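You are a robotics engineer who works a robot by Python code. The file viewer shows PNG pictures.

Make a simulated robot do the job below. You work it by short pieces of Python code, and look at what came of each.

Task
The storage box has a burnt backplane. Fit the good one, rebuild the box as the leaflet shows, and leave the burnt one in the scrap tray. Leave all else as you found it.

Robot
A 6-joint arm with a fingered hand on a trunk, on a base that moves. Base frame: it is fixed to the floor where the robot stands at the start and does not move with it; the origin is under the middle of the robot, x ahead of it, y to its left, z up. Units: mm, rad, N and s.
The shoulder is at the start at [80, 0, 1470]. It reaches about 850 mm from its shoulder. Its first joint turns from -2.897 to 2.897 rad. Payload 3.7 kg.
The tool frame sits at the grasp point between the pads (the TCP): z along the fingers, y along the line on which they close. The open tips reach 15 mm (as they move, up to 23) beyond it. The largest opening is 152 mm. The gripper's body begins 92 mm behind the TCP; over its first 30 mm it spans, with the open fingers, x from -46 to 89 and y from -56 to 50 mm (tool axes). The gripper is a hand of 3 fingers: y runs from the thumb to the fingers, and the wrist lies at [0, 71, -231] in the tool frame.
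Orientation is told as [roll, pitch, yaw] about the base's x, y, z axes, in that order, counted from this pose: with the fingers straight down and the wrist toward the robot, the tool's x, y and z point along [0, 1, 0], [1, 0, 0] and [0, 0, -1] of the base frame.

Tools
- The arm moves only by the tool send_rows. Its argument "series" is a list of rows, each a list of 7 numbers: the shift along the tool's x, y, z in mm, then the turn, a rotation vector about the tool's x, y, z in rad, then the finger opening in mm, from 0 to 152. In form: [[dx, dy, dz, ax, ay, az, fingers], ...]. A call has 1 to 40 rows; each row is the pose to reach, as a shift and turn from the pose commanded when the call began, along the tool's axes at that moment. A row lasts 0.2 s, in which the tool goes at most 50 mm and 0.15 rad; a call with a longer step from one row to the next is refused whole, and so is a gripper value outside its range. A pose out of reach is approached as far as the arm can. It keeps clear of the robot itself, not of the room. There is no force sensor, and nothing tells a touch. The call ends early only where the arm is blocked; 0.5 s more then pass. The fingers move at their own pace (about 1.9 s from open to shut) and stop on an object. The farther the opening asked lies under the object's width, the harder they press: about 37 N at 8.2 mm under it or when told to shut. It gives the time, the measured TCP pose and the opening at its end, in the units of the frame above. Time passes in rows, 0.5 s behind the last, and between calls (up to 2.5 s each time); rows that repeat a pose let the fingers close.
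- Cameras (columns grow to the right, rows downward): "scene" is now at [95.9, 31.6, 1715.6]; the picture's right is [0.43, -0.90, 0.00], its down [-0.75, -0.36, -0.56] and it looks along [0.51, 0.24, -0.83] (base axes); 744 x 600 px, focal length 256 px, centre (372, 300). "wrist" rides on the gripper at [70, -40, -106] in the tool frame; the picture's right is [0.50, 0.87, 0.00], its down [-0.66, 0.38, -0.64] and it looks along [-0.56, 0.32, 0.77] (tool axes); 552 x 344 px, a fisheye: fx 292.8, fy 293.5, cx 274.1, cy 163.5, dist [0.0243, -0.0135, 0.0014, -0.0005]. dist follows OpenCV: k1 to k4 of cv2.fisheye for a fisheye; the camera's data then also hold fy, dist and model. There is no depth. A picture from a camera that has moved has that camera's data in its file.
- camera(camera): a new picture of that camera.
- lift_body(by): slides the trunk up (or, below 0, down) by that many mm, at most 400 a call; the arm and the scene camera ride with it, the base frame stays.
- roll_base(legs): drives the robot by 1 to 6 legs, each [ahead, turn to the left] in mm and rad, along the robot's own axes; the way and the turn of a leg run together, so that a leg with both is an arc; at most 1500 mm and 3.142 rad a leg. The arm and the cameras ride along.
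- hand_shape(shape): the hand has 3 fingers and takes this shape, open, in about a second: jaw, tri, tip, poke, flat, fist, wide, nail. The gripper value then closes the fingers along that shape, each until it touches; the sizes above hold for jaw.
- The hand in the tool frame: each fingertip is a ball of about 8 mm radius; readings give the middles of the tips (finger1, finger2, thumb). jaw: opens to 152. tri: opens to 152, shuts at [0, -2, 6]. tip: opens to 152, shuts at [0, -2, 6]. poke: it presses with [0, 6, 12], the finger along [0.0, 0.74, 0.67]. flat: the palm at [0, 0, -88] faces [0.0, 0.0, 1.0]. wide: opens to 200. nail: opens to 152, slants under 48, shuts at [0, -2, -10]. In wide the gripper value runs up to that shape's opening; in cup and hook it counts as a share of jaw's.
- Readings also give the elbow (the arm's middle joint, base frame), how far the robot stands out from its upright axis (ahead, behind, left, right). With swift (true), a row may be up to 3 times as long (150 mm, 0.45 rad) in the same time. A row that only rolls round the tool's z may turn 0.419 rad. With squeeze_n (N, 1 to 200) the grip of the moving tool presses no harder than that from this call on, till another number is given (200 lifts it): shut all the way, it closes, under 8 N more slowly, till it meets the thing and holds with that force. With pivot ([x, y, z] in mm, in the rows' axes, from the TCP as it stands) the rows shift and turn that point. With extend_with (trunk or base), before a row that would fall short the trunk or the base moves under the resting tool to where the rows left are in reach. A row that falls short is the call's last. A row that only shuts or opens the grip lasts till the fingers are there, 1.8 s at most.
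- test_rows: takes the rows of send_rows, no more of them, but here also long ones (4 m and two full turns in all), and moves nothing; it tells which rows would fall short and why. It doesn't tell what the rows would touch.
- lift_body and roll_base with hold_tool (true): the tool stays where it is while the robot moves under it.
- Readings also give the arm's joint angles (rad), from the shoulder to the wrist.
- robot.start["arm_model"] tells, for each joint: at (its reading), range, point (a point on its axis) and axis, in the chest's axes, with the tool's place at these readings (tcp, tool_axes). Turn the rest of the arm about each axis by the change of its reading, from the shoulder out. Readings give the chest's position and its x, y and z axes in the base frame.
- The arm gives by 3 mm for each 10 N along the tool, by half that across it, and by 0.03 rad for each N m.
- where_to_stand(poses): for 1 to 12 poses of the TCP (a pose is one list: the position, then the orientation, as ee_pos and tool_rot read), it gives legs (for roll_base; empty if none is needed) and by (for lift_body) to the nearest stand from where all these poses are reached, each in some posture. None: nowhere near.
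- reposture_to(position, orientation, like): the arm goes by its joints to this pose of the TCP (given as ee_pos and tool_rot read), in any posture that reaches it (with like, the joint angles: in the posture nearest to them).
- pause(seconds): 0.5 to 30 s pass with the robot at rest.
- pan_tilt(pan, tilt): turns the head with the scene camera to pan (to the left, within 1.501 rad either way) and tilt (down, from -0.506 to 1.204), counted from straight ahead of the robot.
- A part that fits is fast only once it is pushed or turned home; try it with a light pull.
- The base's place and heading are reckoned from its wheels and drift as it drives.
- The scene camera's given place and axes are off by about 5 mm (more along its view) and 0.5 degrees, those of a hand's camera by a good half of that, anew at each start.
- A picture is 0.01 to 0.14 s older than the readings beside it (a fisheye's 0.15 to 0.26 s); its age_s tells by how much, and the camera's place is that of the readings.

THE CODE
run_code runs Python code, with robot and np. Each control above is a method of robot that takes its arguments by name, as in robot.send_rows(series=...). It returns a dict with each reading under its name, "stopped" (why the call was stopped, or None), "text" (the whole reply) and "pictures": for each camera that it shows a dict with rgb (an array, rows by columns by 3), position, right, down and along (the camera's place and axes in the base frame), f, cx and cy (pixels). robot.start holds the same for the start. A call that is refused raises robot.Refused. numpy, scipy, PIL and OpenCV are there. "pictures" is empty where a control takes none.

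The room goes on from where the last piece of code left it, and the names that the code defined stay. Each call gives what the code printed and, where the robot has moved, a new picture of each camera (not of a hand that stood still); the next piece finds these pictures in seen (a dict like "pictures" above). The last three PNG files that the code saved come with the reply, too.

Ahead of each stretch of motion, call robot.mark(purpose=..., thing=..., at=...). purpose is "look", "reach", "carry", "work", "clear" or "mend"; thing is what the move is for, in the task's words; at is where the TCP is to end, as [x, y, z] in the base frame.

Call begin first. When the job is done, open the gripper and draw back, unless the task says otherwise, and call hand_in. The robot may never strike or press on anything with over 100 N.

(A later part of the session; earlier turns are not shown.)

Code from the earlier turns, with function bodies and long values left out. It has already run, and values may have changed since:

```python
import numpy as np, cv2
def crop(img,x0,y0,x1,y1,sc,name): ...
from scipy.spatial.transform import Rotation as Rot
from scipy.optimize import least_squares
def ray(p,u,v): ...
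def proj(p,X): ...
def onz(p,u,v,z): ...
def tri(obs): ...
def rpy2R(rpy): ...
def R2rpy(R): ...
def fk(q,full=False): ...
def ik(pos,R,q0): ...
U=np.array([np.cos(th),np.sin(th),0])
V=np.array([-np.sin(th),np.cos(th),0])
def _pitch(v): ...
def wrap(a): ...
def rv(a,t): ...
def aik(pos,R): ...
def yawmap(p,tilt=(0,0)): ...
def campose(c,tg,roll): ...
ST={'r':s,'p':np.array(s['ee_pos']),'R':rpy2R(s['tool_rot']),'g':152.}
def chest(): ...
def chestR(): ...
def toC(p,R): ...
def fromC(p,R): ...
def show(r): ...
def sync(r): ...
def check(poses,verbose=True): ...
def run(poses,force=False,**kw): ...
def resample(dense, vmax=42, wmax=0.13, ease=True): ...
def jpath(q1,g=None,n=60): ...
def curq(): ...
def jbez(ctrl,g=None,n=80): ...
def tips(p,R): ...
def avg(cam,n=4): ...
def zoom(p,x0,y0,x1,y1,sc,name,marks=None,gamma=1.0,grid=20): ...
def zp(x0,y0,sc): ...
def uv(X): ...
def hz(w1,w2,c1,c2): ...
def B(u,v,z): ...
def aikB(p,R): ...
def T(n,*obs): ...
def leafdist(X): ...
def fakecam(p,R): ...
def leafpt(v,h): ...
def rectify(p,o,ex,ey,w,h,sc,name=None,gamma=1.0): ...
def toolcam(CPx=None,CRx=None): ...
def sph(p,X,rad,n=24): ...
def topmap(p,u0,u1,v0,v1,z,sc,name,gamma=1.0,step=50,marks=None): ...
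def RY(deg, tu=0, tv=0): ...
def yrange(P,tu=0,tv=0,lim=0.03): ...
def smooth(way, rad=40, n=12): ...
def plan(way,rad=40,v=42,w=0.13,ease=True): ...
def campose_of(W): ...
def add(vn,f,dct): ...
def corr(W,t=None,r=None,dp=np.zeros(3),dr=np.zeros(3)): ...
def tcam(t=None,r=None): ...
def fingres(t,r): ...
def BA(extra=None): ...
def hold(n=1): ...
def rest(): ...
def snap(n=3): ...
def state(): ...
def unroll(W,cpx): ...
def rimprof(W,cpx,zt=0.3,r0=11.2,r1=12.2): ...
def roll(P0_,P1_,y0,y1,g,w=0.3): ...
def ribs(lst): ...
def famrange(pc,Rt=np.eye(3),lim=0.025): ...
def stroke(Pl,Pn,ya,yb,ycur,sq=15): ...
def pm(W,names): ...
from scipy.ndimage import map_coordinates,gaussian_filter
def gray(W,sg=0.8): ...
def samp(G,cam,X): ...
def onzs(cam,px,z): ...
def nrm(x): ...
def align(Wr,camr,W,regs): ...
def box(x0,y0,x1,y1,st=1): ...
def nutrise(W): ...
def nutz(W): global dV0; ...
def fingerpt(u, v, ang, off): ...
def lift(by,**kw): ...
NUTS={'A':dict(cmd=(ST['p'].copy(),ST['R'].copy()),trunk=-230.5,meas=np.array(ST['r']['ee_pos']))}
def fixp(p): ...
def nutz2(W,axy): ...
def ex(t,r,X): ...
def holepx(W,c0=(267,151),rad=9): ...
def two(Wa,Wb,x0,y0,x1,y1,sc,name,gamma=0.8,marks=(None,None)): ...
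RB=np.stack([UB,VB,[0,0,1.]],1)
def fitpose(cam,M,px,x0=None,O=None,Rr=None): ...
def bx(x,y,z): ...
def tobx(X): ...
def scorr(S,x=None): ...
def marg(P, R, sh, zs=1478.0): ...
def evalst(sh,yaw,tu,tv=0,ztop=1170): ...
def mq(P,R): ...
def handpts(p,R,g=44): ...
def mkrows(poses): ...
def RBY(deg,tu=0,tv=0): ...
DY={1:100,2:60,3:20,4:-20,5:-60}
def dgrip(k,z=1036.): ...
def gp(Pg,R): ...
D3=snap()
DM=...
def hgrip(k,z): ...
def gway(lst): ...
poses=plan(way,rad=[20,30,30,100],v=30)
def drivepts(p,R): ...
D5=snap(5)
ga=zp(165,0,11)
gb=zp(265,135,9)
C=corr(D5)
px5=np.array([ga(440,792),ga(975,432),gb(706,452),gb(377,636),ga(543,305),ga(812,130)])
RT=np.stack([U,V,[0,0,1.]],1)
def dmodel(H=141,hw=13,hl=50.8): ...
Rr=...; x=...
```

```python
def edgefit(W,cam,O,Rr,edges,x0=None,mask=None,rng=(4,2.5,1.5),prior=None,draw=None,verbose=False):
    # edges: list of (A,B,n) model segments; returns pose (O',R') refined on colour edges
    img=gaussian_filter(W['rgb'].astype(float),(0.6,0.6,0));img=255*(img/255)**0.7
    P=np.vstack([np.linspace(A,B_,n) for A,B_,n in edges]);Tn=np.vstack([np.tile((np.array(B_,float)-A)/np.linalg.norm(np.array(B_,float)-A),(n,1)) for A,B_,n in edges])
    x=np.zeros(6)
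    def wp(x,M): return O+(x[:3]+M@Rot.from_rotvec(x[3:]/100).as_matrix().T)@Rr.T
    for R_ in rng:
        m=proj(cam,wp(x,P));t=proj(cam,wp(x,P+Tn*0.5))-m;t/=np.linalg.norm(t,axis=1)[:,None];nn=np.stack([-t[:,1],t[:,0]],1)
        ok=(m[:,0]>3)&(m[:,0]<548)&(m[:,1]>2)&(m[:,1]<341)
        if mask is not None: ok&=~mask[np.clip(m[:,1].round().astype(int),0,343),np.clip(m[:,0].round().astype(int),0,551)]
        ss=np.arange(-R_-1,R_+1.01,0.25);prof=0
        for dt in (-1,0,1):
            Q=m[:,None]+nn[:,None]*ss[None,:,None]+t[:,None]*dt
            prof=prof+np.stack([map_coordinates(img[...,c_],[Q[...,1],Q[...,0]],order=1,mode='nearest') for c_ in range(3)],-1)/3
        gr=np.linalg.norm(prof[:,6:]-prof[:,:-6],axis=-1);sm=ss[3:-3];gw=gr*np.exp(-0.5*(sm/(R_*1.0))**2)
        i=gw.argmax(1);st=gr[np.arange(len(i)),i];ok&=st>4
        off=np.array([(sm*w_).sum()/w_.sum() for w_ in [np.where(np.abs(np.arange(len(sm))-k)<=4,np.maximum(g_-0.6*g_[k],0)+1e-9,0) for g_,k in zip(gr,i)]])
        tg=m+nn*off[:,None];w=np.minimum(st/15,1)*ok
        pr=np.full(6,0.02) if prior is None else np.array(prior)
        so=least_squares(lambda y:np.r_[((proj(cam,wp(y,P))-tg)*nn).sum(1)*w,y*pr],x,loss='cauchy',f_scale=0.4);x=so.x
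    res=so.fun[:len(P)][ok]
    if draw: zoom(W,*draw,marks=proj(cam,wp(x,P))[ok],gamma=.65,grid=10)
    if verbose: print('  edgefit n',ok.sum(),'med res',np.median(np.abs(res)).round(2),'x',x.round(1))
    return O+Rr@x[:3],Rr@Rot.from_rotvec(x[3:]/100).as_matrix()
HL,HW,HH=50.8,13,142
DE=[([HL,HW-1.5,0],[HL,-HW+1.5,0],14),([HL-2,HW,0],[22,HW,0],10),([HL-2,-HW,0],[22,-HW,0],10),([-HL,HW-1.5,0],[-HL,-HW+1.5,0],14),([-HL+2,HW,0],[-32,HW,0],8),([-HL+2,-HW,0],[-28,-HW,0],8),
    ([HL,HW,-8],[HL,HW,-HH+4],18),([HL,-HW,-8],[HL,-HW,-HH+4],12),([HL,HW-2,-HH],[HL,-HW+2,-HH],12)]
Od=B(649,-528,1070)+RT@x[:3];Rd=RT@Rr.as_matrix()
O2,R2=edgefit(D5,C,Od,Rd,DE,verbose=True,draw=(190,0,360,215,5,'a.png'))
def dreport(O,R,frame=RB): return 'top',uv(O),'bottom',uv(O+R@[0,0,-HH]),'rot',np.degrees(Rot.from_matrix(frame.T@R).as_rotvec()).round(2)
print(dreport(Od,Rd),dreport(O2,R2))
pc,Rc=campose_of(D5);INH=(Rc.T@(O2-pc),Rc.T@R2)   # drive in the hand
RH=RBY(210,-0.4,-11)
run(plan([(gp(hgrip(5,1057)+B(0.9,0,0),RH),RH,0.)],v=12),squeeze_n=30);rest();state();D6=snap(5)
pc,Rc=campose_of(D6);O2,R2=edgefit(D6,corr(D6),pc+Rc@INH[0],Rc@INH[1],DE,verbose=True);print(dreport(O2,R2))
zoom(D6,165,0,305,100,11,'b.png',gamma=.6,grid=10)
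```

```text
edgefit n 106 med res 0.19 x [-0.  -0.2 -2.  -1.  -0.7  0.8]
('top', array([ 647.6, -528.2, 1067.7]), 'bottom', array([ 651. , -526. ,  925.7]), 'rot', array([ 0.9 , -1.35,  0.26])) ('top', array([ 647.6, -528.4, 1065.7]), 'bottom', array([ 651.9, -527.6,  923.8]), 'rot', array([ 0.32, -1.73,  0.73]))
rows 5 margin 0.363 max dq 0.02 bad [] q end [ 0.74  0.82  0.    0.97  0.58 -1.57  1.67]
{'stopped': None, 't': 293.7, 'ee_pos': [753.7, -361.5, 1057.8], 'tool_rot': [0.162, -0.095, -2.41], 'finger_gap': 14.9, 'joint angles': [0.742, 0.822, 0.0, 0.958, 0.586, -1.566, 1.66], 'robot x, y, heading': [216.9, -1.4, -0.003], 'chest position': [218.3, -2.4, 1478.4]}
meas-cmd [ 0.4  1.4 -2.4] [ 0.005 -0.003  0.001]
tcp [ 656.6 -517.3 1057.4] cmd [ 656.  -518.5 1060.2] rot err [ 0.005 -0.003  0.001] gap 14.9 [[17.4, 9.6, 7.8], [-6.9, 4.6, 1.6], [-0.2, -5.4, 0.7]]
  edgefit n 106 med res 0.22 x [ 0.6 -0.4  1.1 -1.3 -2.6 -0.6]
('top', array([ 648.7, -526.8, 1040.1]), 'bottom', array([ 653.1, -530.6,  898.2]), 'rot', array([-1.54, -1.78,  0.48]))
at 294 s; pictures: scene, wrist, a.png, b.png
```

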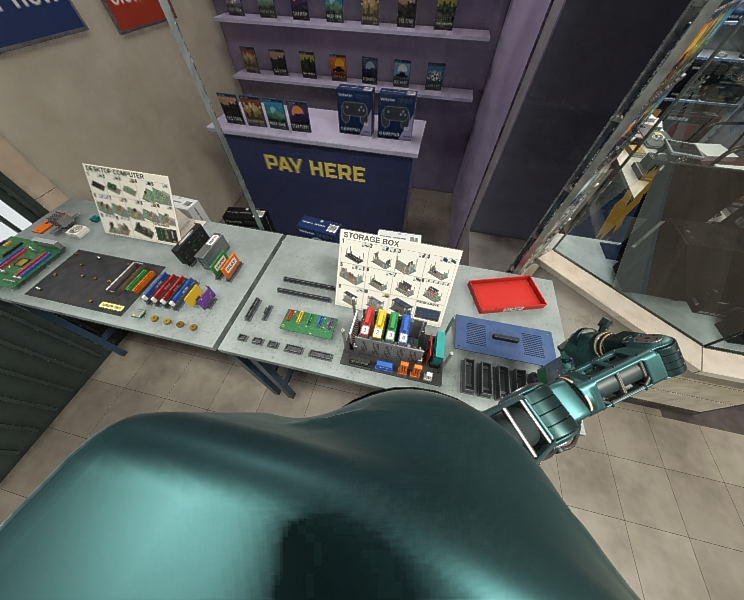

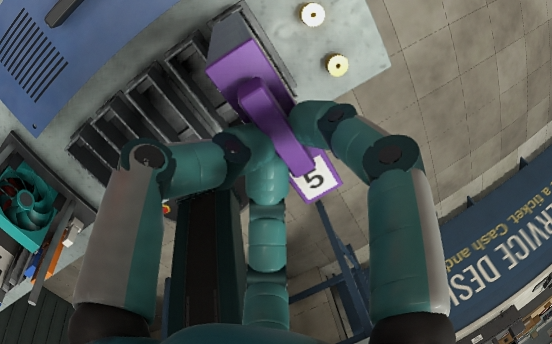

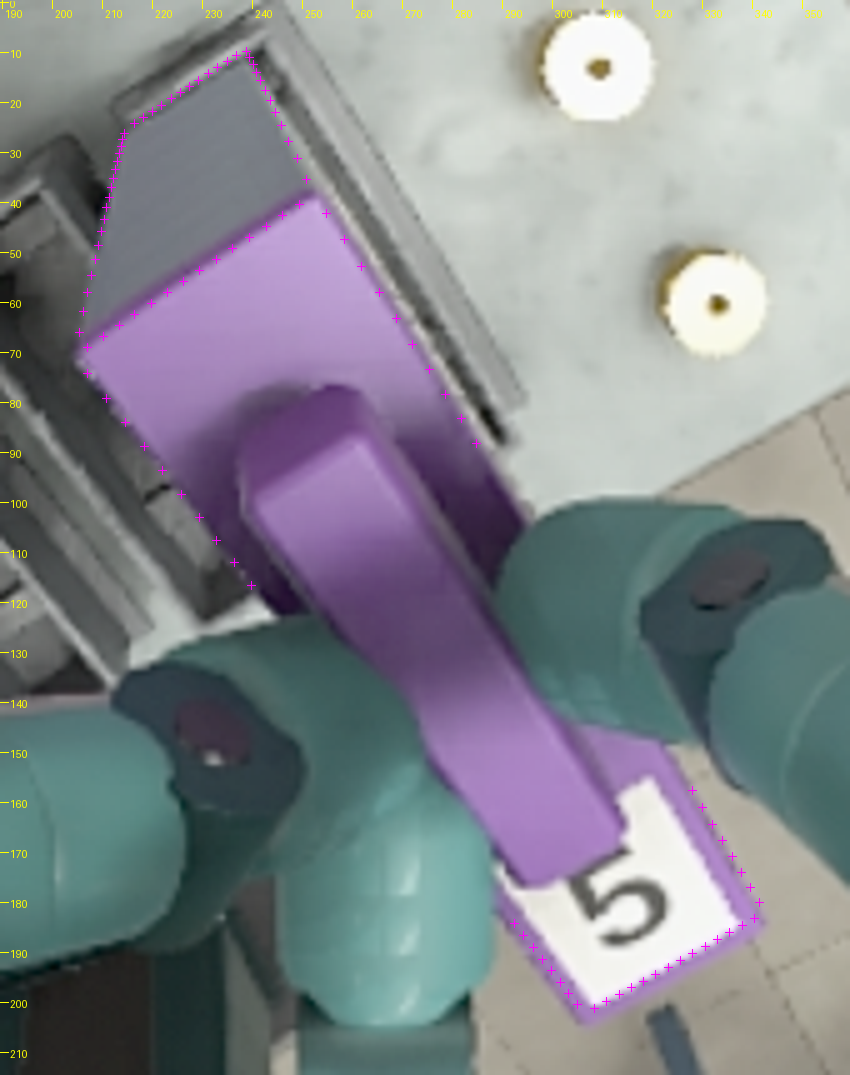

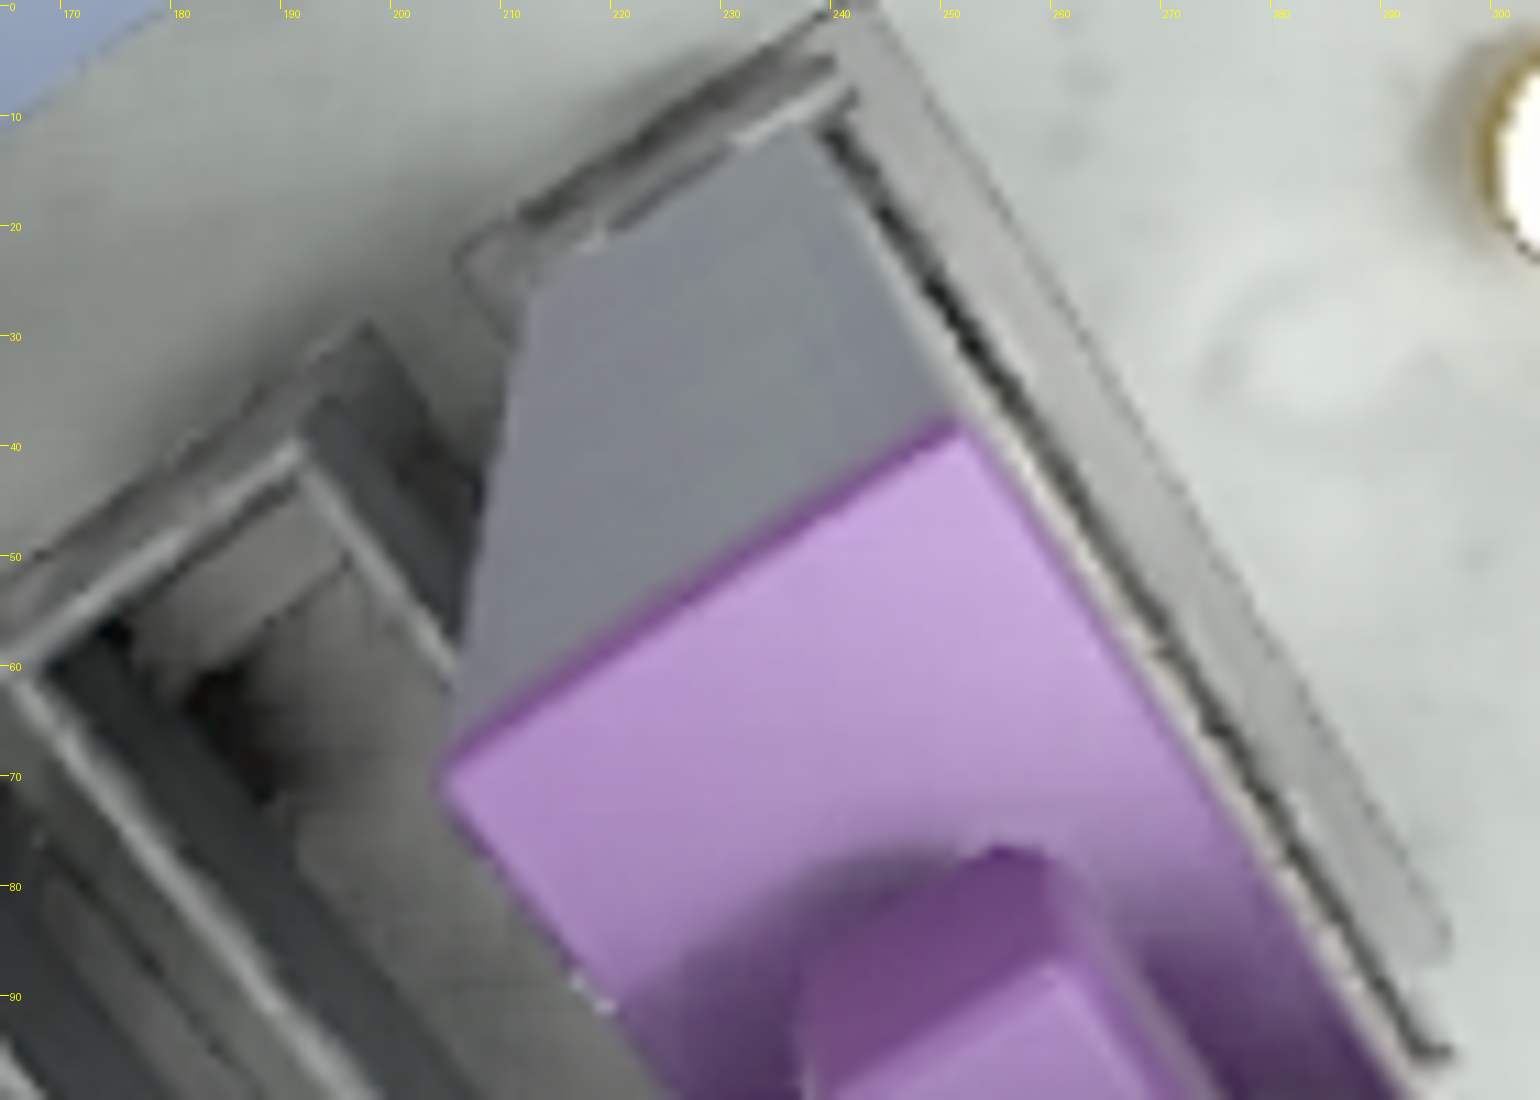

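```python
def dfit(W,px,O0):
    C=corr(W);M=dmodel(142)[:len(px)] if not isinstance(px,dict) else dmodel(142)[list(px)]
    q=np.array(list(px.values())) if isinstance(px,dict) else px
    so=least_squares(lambda x:(proj(C,O0+(x[:3]+M@Rot.from_rotvec(x[3:6]/100).as_matrix().T)@RB.T)-q).ravel(),np.zeros(6));x=so.x
    O,R=O0+RB@x[:3],RB@Rot.from_rotvec(x[3:]/100).as_matrix();print(dreport(O,R),'res',np.abs(so.fun).max().round(2));return O,R
O,R=dfit(D6,{0:ga(437,787),1:ga(965,430),4:ga(533,283),5:ga(803,122),2:gb(702,449),3:gb(374,633)},B(649,-528,1040))
C=corr(D6)
print('drive bottom',[uv(O+R@np.array([a_,b_,-142])) for a_,b_ in ((50.8,13),(50.8,-13),(-50.8,-13))])
print([uv(onz(C,*ga(*v),891)) for v in ((835,118),(1440,1060),(290,480),(45,672))])
zoom(D6,265,135,355,215,9,'b.png',gamma=.6,grid=10,marks=proj(C,O+dmodel(142)@R.T))
```

```text
('top', array([ 648.6, -526.2, 1041.1]), 'bottom', array([ 649.3, -526.9,  899.1]), 'rot', array([-0.31, -0.29,  0.29])) res 0.85
drive bottom [array([ 700.1, -513.9,  899.3]), array([ 700.1, -539.9,  899.5]), array([ 598.5, -540. ,  898.9])]
[array([ 697.6, -541.9,  891. ]), array([ 593.5, -542.3,  891. ]), array([ 698.2, -487. ,  891. ]), array([ 697.5, -459.6,  891. ])]
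at 294 s; pictures: b.png
```

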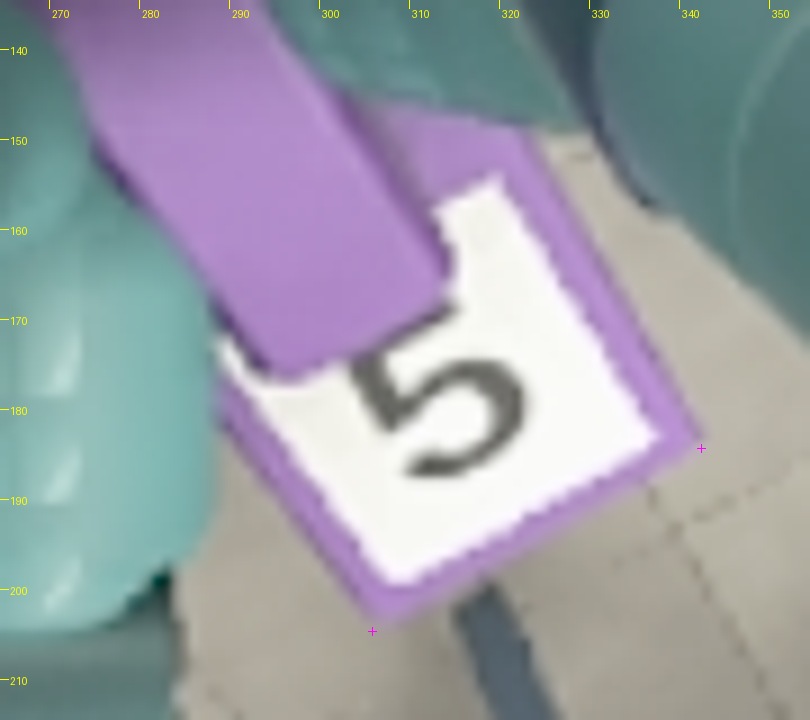

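```python
O,R=dfit(D6,{0:ga(437,787),1:ga(965,430),4:ga(533,283),5:ga(803,122),2:gb(707,441),3:gb(381,627)},B(649,-528,1040))
bot=O+R@[0,0,-142];tgt=B(697.8-50.8-0.9,-528.2,0);dl=(tgt-bot)*[1,1,0];print('shift',uv(dl))
p0=ST['p'].copy()
run([(p0+dl,RH,0.),(p0+dl+[0,0,-3],RH,0.),(p0+dl+[0,0,-7],RH,0.),(p0+dl+[0,0,-11],RH,0.),(p0+dl+[0,0,-14],RH,0.)],squeeze_n=30);rest();state();D7=snap(5)
zoom(D7,165,0,305,100,11,'b.png',gamma=.6,grid=10)
```

```text
('top', array([ 648.5, -526.4, 1040.8]), 'bottom', array([ 649.3, -527.2,  898.8]), 'rot', array([-0.32, -0.31,  0.62])) res 0.89
shift [-3.2 -1.  -0. ]
rows 5 margin 0.427 max dq 0.02 bad [] q end [ 0.75  0.81  0.    0.93  0.58 -1.54  1.64]
{'stopped': None, 't': 295.4, 'ee_pos': [750.4, -363.7, 1043.6], 'tool_rot': [0.162, -0.095, -2.41], 'finger_gap': 14.9, 'joint angles': [0.749, 0.815, 0.0, 0.915, 0.588, -1.529, 1.627], 'robot x, y, heading': [216.9, -1.4, -0.003], 'chest position': [218.3, -2.5, 1478.3]}
meas-cmd [-0.   0.8 -2.6] [ 0.005 -0.003  0.001]
tcp [ 653.  -518.6 1043.9] cmd [ 652.8 -519.5 1046.2] rot err [ 0.005 -0.003  0.001] gap 14.9 [[17.4, 9.6, 7.8], [-6.9, 4.6, 1.6], [-0.2, -5.4, 0.7]]
at 296 s; pictures: scene, wrist, b.png
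```

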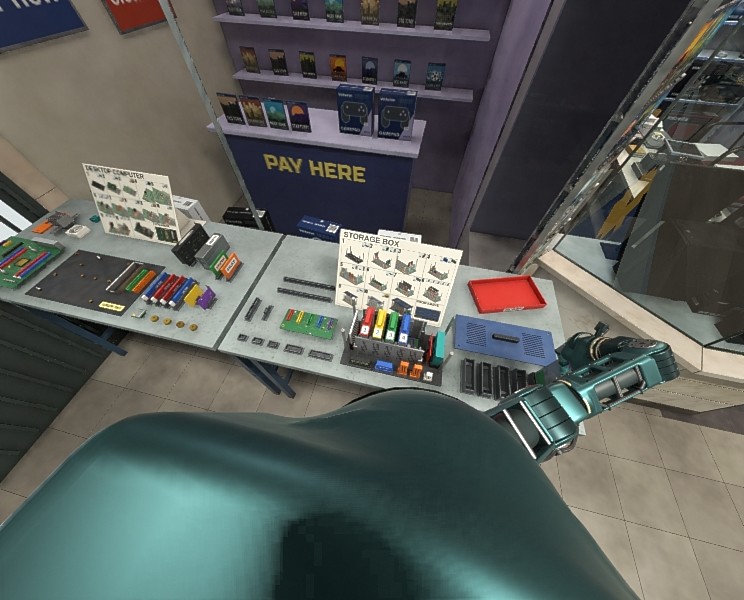

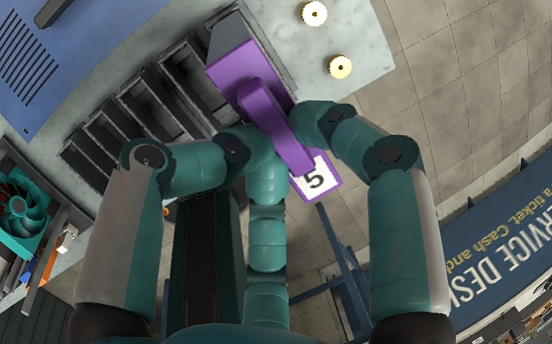

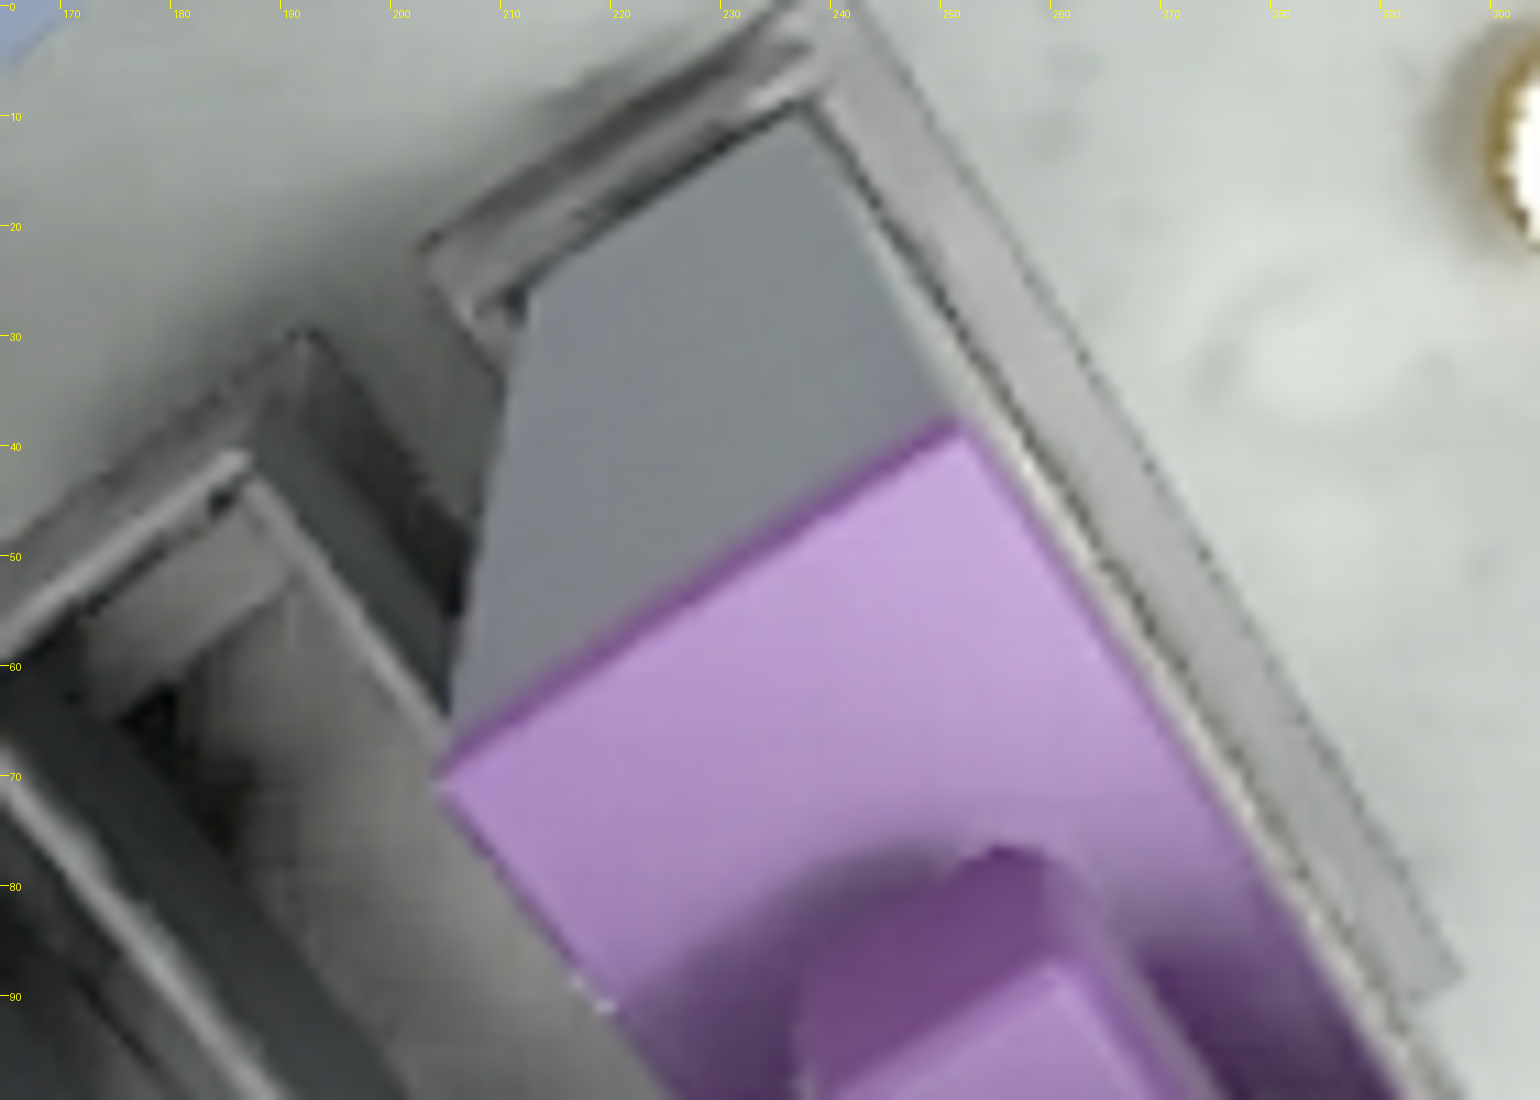

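```python
run(plan([(ST['p']+[0,0,-19],RH,0.)],v=5),squeeze_n=30);rest();state()
```

```text
rows 6 margin 0.473 max dq 0.02 bad [] q end [ 0.75  0.81  0.    0.86  0.59 -1.48  1.6 ]
{'stopped': None, 't': 297.5, 'ee_pos': [748.8, -364.4, 1023.3], 'tool_rot': [0.162, -0.095, -2.41], 'finger_gap': 14.9, 'joint angles': [0.749, 0.813, 0.0, 0.845, 0.59, -1.468, 1.587], 'robot x, y, heading': [216.9, -1.4, -0.003], 'chest position': [218.3, -2.4, 1478.3]}
meas-cmd [-1.6  0.1 -3.9] [ 0.005 -0.003  0.001]
tcp [ 651.1 -519.  1023.3] cmd [ 652.8 -519.5 1027.2] rot err [ 0.005 -0.003  0.001] gap 14.9 [[17.4, 9.6, 7.8], [-6.9, 4.6, 1.6], [-0.2, -5.4, 0.7]]
at 298 s; pictures: scene, wrist
```

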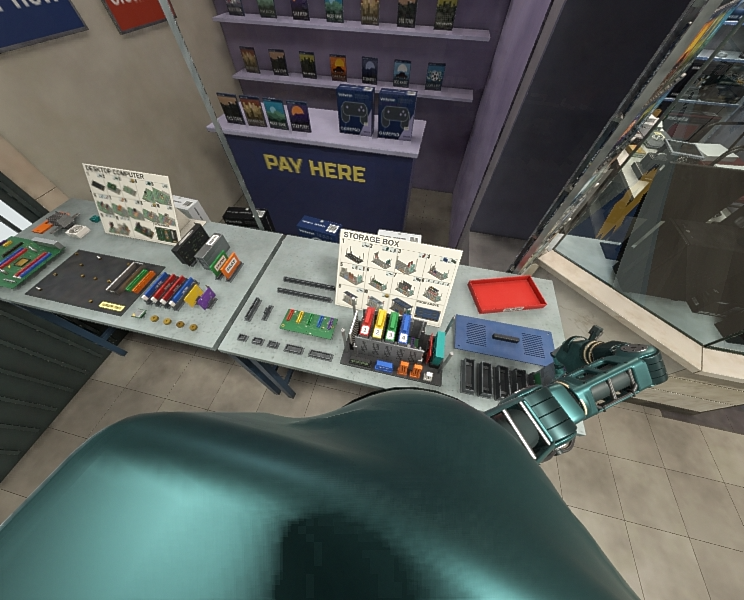

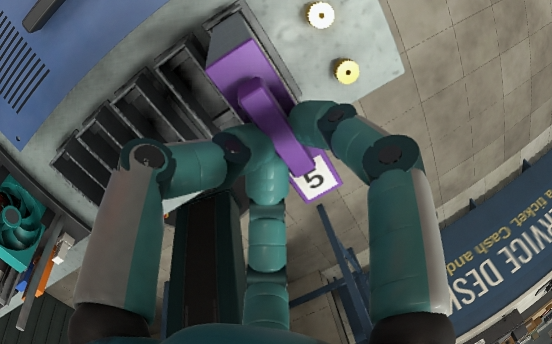

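```python
run(plan([(ST['p']+[0,0,-6],RH,0.)],v=3),squeeze_n=30);rest();state()
```

```text
rows 4 margin 0.531 max dq 0.01 bad [] q end [ 0.75  0.81  0.    0.83  0.59 -1.46  1.58]
{'stopped': None, 't': 299.7, 'ee_pos': [751.1, -364.3, 1018.1], 'tool_rot': [0.162, -0.095, -2.41], 'finger_gap': 14.9, 'joint angles': [0.75, 0.817, 0.0, 0.815, 0.593, -1.449, 1.573], 'robot x, y, heading': [216.9, -1.4, -0.003], 'chest position': [218.3, -0.7, 1478.5]}
meas-cmd [ 0.7  0.2 -3.1] [ 0.005 -0.003  0.001]
tcp [ 653.5 -519.3 1018.1] cmd [ 652.8 -519.5 1021.2] rot err [ 0.005 -0.003  0.001] gap 14.9 [[17.4, 9.6, 7.8], [-6.9, 4.6, 1.6], [-0.2, -5.4, 0.7]]
at 300 s; pictures: scene, wrist
```

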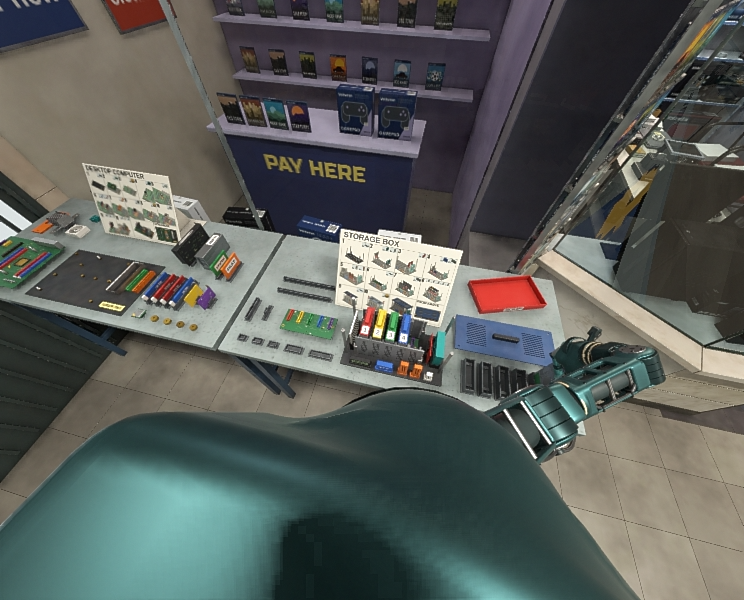

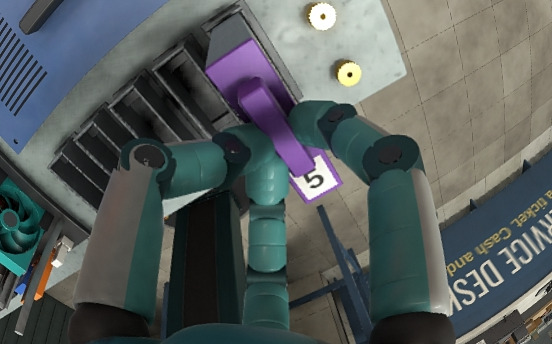

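```python
for k in range(4):
    run([(ST['p']+[0,0,-2.5],RH,0.),(ST['p']+[0,0,-5],RH,0.)],squeeze_n=30);rest()
    dz=ST['r']['ee_pos'][2]-ST['p'][2];print('dz',dz)
    if dz>-1.2: break
state();D8=snap()
zoom(D8,165,0,305,100,11,'b.png',gamma=.6,grid=10)
```

```text
rows 2 margin 0.561 max dq 0.01 bad [] q end [ 0.75  0.82  0.    0.8   0.59 -1.44  1.57]
{'stopped': None, 't': 300.7, 'ee_pos': [750.2, -363.7, 1016.9], 'tool_rot': [0.165, -0.098, -2.412], 'finger_gap': 15.0, 'joint angles': [0.747, 0.826, 0.0, 0.792, 0.59, -1.433, 1.566], 'robot x, y, heading': [216.9, -1.4, -0.003], 'chest position': [217.3, 0.5, 1478.6]}
meas-cmd [-0.2  0.8  0.7] [ 0.001 -0.003 -0.001]
dz 0.5522647557161235
tcp [ 652.9 -518.8 1016.8] cmd [ 652.8 -519.5 1016.2] rot err [-0.    -0.001 -0.002] gap 15.0 [[17.4, 9.6, 7.8], [-5.5, 3.9, 0.8], [-0.2, -5.4, 0.7]]
at 301 s; pictures: scene, wrist, b.png
```

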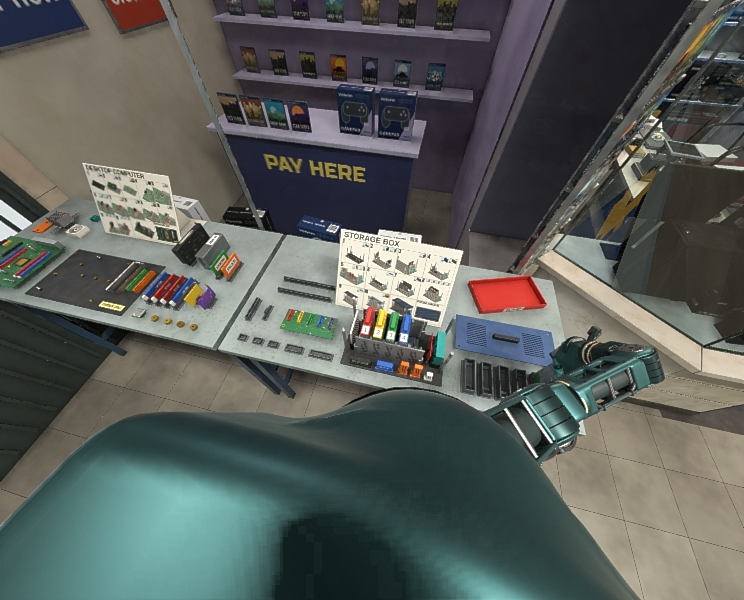

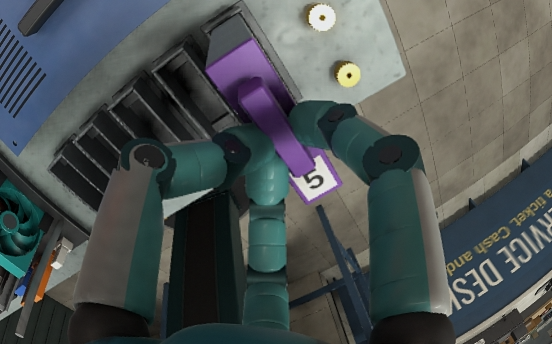

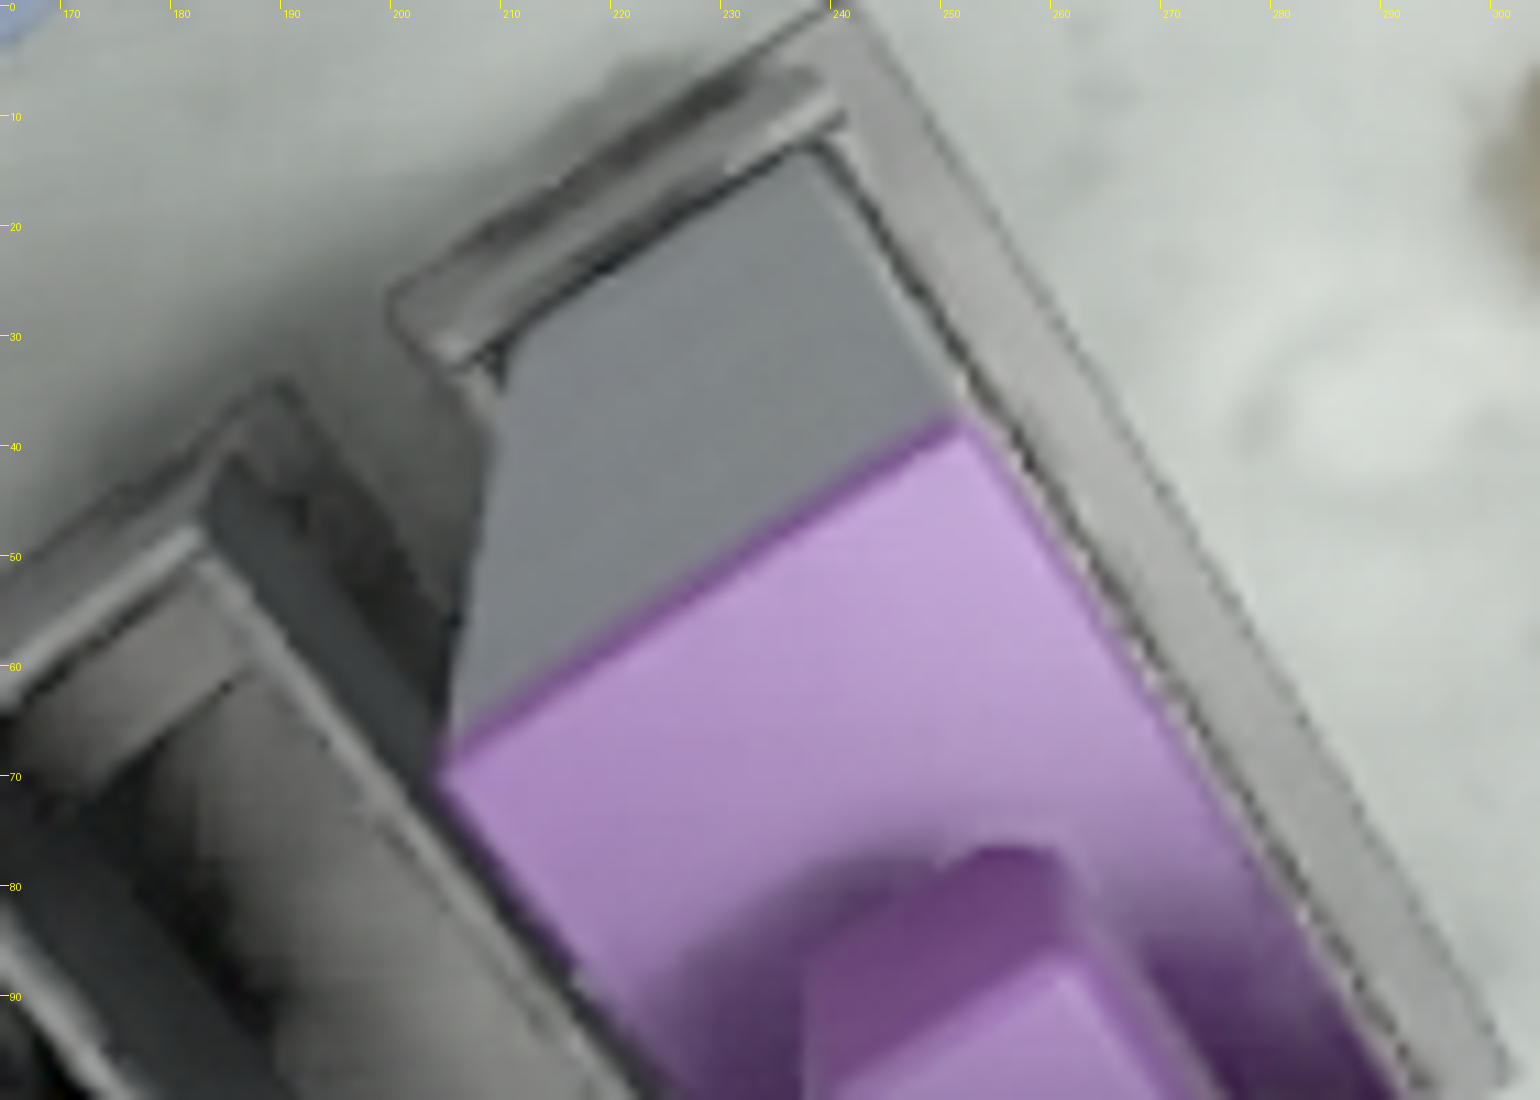

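```python
DREL={5:dict(cmd=(ST['p'].copy(),ST['R'].copy()),meas=np.array(ST['r']['ee_pos']),W=D8)}
def release_and_goto(k):
    p0,R_=ST['p'].copy(),ST['R'].copy()
    robot.mark(purpose='clear',thing=f'drive {k+1}',at=[float(x) for x in p0+[0,0,50]])
    run([(p0+[0,0,0.5],R_,24.),(p0+[0,0,1]-V*1.5,R_,38.),(p0+[0,0,1]-V*1.5,R_,38.)],squeeze_n=12)
    robot.mark(purpose='reach',thing=f'drive {k}',at=[float(x) for x in dgrip(k)])
    poses=plan([(p0+[0,0,65]-V*1.5,R_,38.),(bx(0,-200,1092),RBY(210,0,-3),38.),(dgrip(k,1076),RBY(210),36.)],rad=[35,60],v=46)
    poses+=resample(smooth_from(poses[-1],[(dgrip(k),RBY(210),36.)]),14)
    run(poses)
def smooth_from(start,way,rad=40):
    sv=(ST['p'],ST['R'],ST['g']);ST['p'],ST['R'],ST['g']=start
    try: return smooth(way,rad)
    finally: ST['p'],ST['R'],ST['g']=sv
release_and_goto(4);rest();state();E0=snap()
zoom(E0,170,20,380,240,4,'a.png',gamma=.7,marks=proj(corr(E0),bx(0,DY[4],1020)+DM@RB.T))
```

```text
rows 3 margin 0.573 max dq 0.01 bad [] q end [ 0.75  0.83  0.    0.78  0.59 -1.43  1.56]
{'stopped': None, 't': 302.7, 'ee_pos': [751.9, -366.0, 1020.8], 'tool_rot': [0.169, -0.106, -2.41], 'finger_gap': 43.5, 'joint angles': [0.747, 0.834, 0.0, 0.784, 0.585, -1.431, 1.564], 'robot x, y, heading': [216.9, -1.4, -0.003], 'chest position': [217.4, 0.3, 1478.5]}
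meas-cmd [ 1.2 -0.   3.6] [-0.007  0.     0.001]
rows 19 margin 0.197 max dq 0.21 bad [] q end [-0.12  0.24  0.    1.89  0.38 -1.54  2.63]
{'stopped': None, 't': 306.9, 'ee_pos': [701.3, 92.6, 1033.5], 'tool_rot': [0.002, -0.001, -2.402], 'finger_gap': 36.6, 'joint angles': [-0.131, 0.243, 0.0, 1.887, 0.377, -1.531, 2.632], 'robot x, y, heading': [216.9, -1.4, -0.003], 'chest position': [215.8, -0.8, 1478.5]}
meas-cmd [-1.5  2.5 -2.5] [-0.002 -0.001  0.   ]
tcp [ 704.9  -62.9 1033.6] cmd [ 705.5  -65.5 1036. ] rot err [-0.001  0.001  0.   ] gap 36.1 [[23.1, 13.4, 5.6], [-22.4, 13.4, 6.2], [-0.3, -26.6, 5.9]]
at 307 s; pictures: scene, wrist, a.png
```

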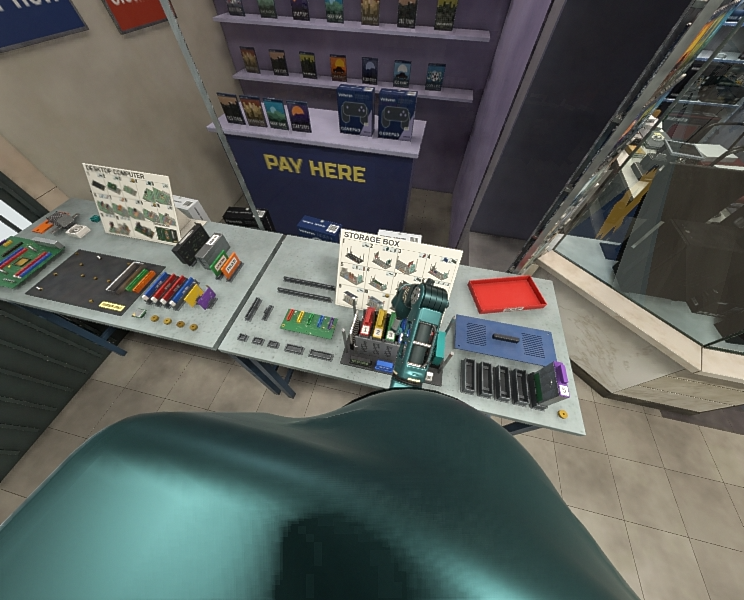

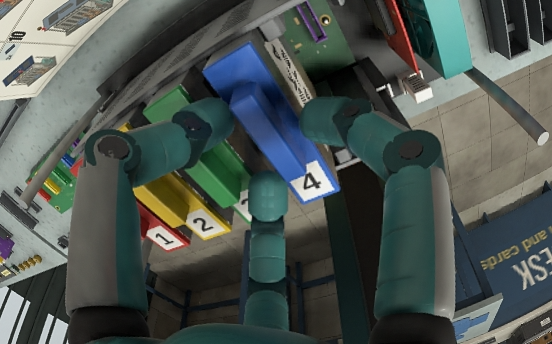

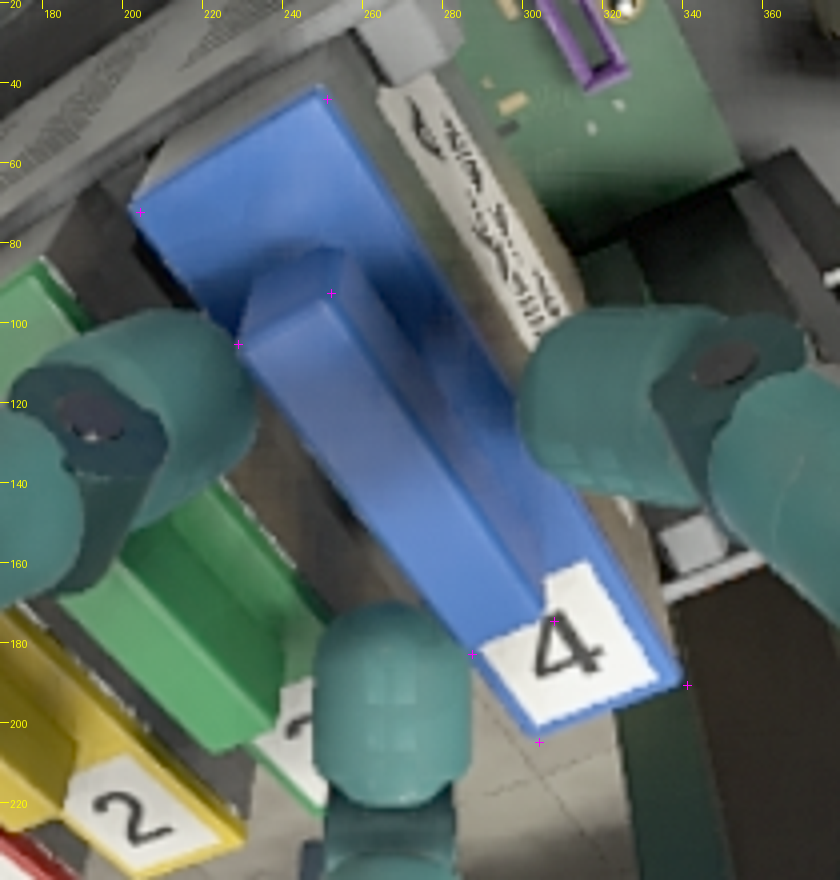

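```python
def grab(k,dz=0.):
    Pg=bx(6,DY[k],1031+dz)
    poses=[(bx(6,DY[k]+5.5,1036+dz),RBY(210),22.),(bx(6,DY[k]+7.5,1036+dz),RBY(210,0,-1),10.)]+[(gp(Pg,R),R,0.) for R in (RBY(210,0,-2),RBY(210,0,-3),RBY(210,0,-6),RBY(210,0,-9))]
    run(poses,squeeze_n=30)
    R=RBY(210,0.5,-10)
    robot.mark(purpose='work',thing=f'drive {k}',at=[float(x) for x in Pg+[0,0,14]])
    run([(gp(Pg+[0,0,d_],R),R,0.) for d_ in (2,5,8,11,14)],squeeze_n=30)
    return R
RD2=grab(4,1.5);rest();state();E1=snap()
two(D3,E1,170,20,380,240,3.6,'a.png')
```

```text
rows 6 margin 0.357 max dq 0.06 bad [] q end [-0.24  0.25  0.    1.9   0.19 -1.54  2.64]
{'stopped': None, 't': 309.1, 'ee_pos': [701.7, 97.0, 1034.9], 'tool_rot': [0.129, -0.07, -2.408], 'finger_gap': 5.0, 'joint angles': [-0.243, 0.241, 0.0, 1.901, 0.192, -1.532, 2.651], 'robot x, y, heading': [216.9, -1.4, -0.003], 'chest position': [216.9, -1.3, 1479.1]}
meas-cmd [ 0.   1.9 -1.2] [ 0.011 -0.001 -0.001]
rows 5 margin 0.349 max dq 0.03 bad [] q end [-0.26  0.26  0.    1.94  0.16 -1.58  2.65]
{'stopped': None, 't': 310.8, 'ee_pos': [702.2, 97.6, 1047.6], 'tool_rot': [0.149, -0.077, -2.412], 'finger_gap': 5.3, 'joint angles': [-0.257, 0.255, 0.0, 1.936, 0.166, -1.573, 2.66], 'robot x, y, heading': [216.9, -1.4, -0.003], 'chest position': [218.0, -0.3, 1479.0]}
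meas-cmd [ 0.6  2.4 -2.3] [ 0.006  0.004 -0.004]
tcp [ 706.6  -57.9 1047.6] cmd [ 705.5  -60.2 1049.9] rot err [ 0.006  0.004 -0.004] gap 5.3 [[18.5, 9.8, 6.5], [-5.7, 2.6, 4.7], [-0.1, -5.4, 5.3]]
at 311 s; pictures: scene, wrist, a.png
```

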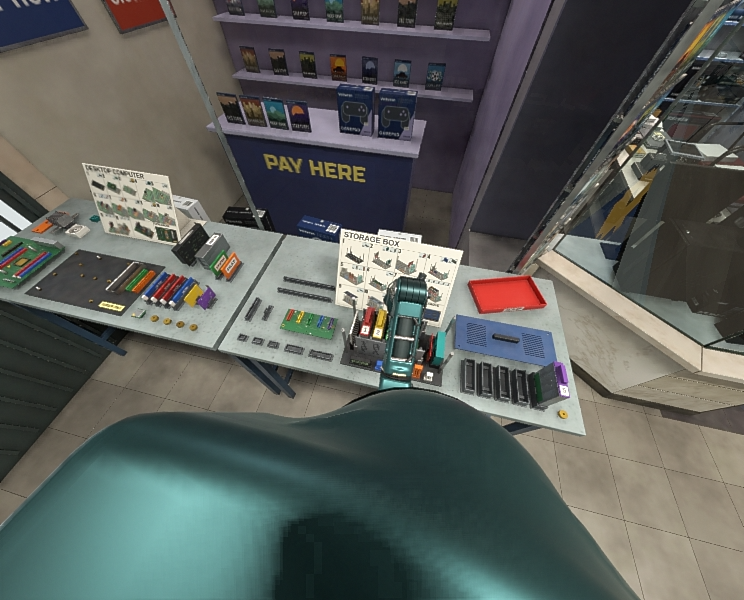

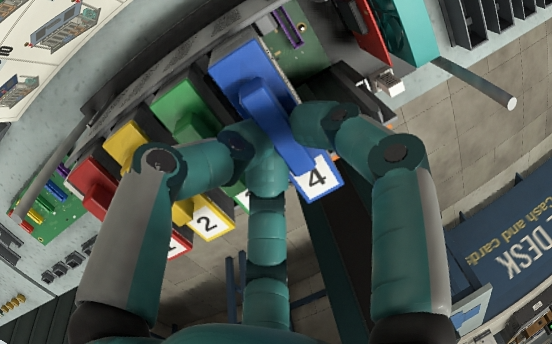

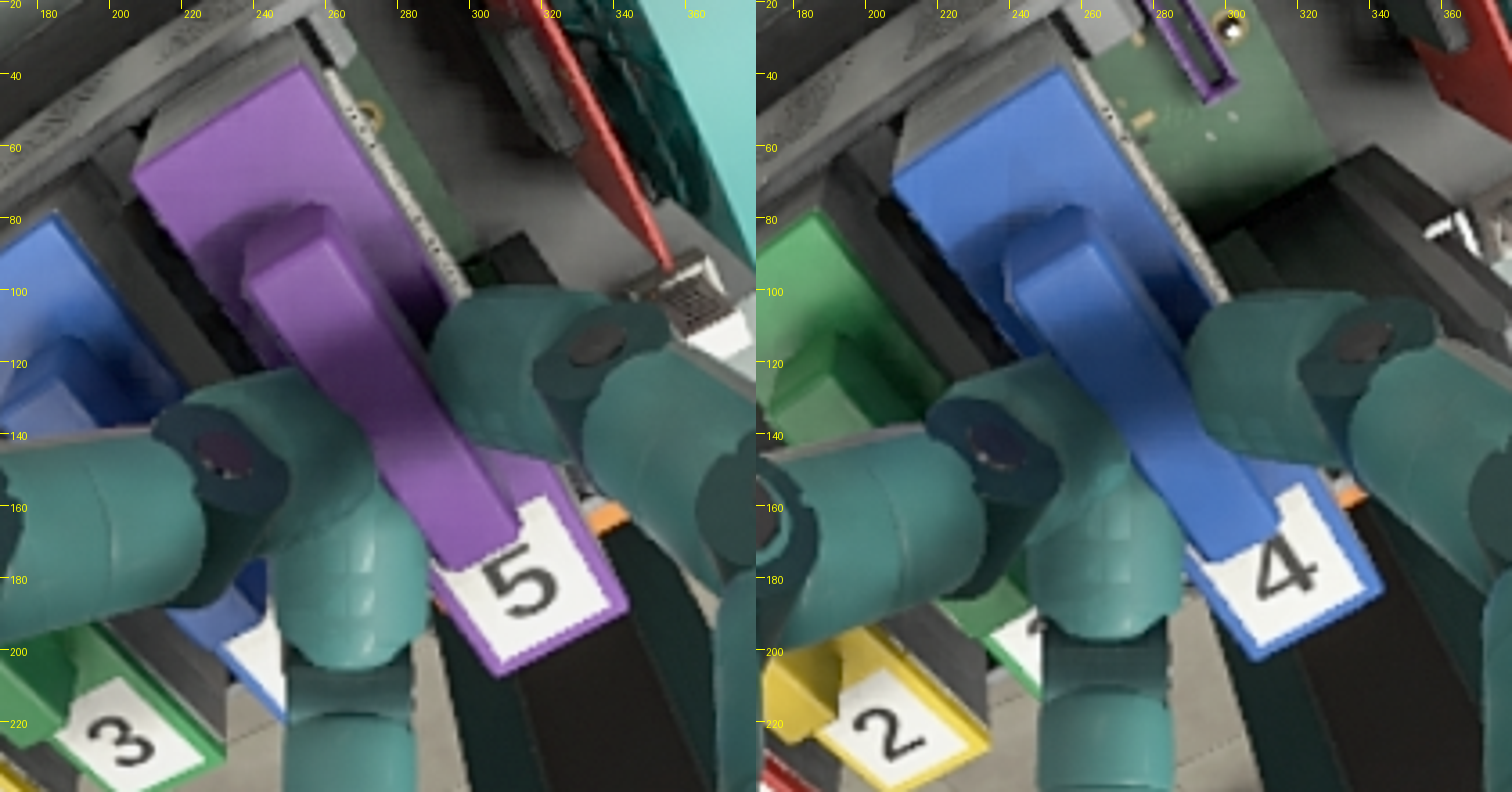

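```python
robot.mark(purpose='carry',thing='drive 4',at=[float(x) for x in hgrip(4,1014)])
R4=RBY(210,1,-4);Pg=bx(6,DY[4]+0.8,1032.5)
run(plan([(gp(Pg+[0,0,40],R4),R4,0.),(gp(Pg+[0,0,134],R4),R4,0.)],v=16),squeeze_n=30);rest();state();E2=snap(4)
zoom(E2,190,0,360,215,6,'a.png',gamma=.65,grid=10)
```

```text
rows 10 margin 0.031 max dq 0.05 bad [] q end [-0.19  0.48  0.    2.14  0.32 -1.98  2.78]
{'stopped': None, 't': 313.6, 'ee_pos': [703.1, 95.3, 1168.4], 'tool_rot': [0.069, -0.022, -2.405], 'finger_gap': 5.2, 'joint angles': [-0.185, 0.48, 0.0, 2.131, 0.316, -1.969, 2.782], 'robot x, y, heading': [216.9, -1.4, -0.003], 'chest position': [218.0, -0.7, 1478.9]}
meas-cmd [ 1.6 -0.3 -2.5] [-0.001  0.002 -0.002]
tcp [ 707.2  -60.4 1168.3] cmd [ 705.4  -59.8 1170.9] rot err [-0.001  0.002 -0.002] gap 5.2 [[18.1, 10.0, 6.1], [-5.7, 2.6, 4.7], [-0.1, -5.4, 5.3]]
at 314 s; pictures: scene, wrist, a.png
```

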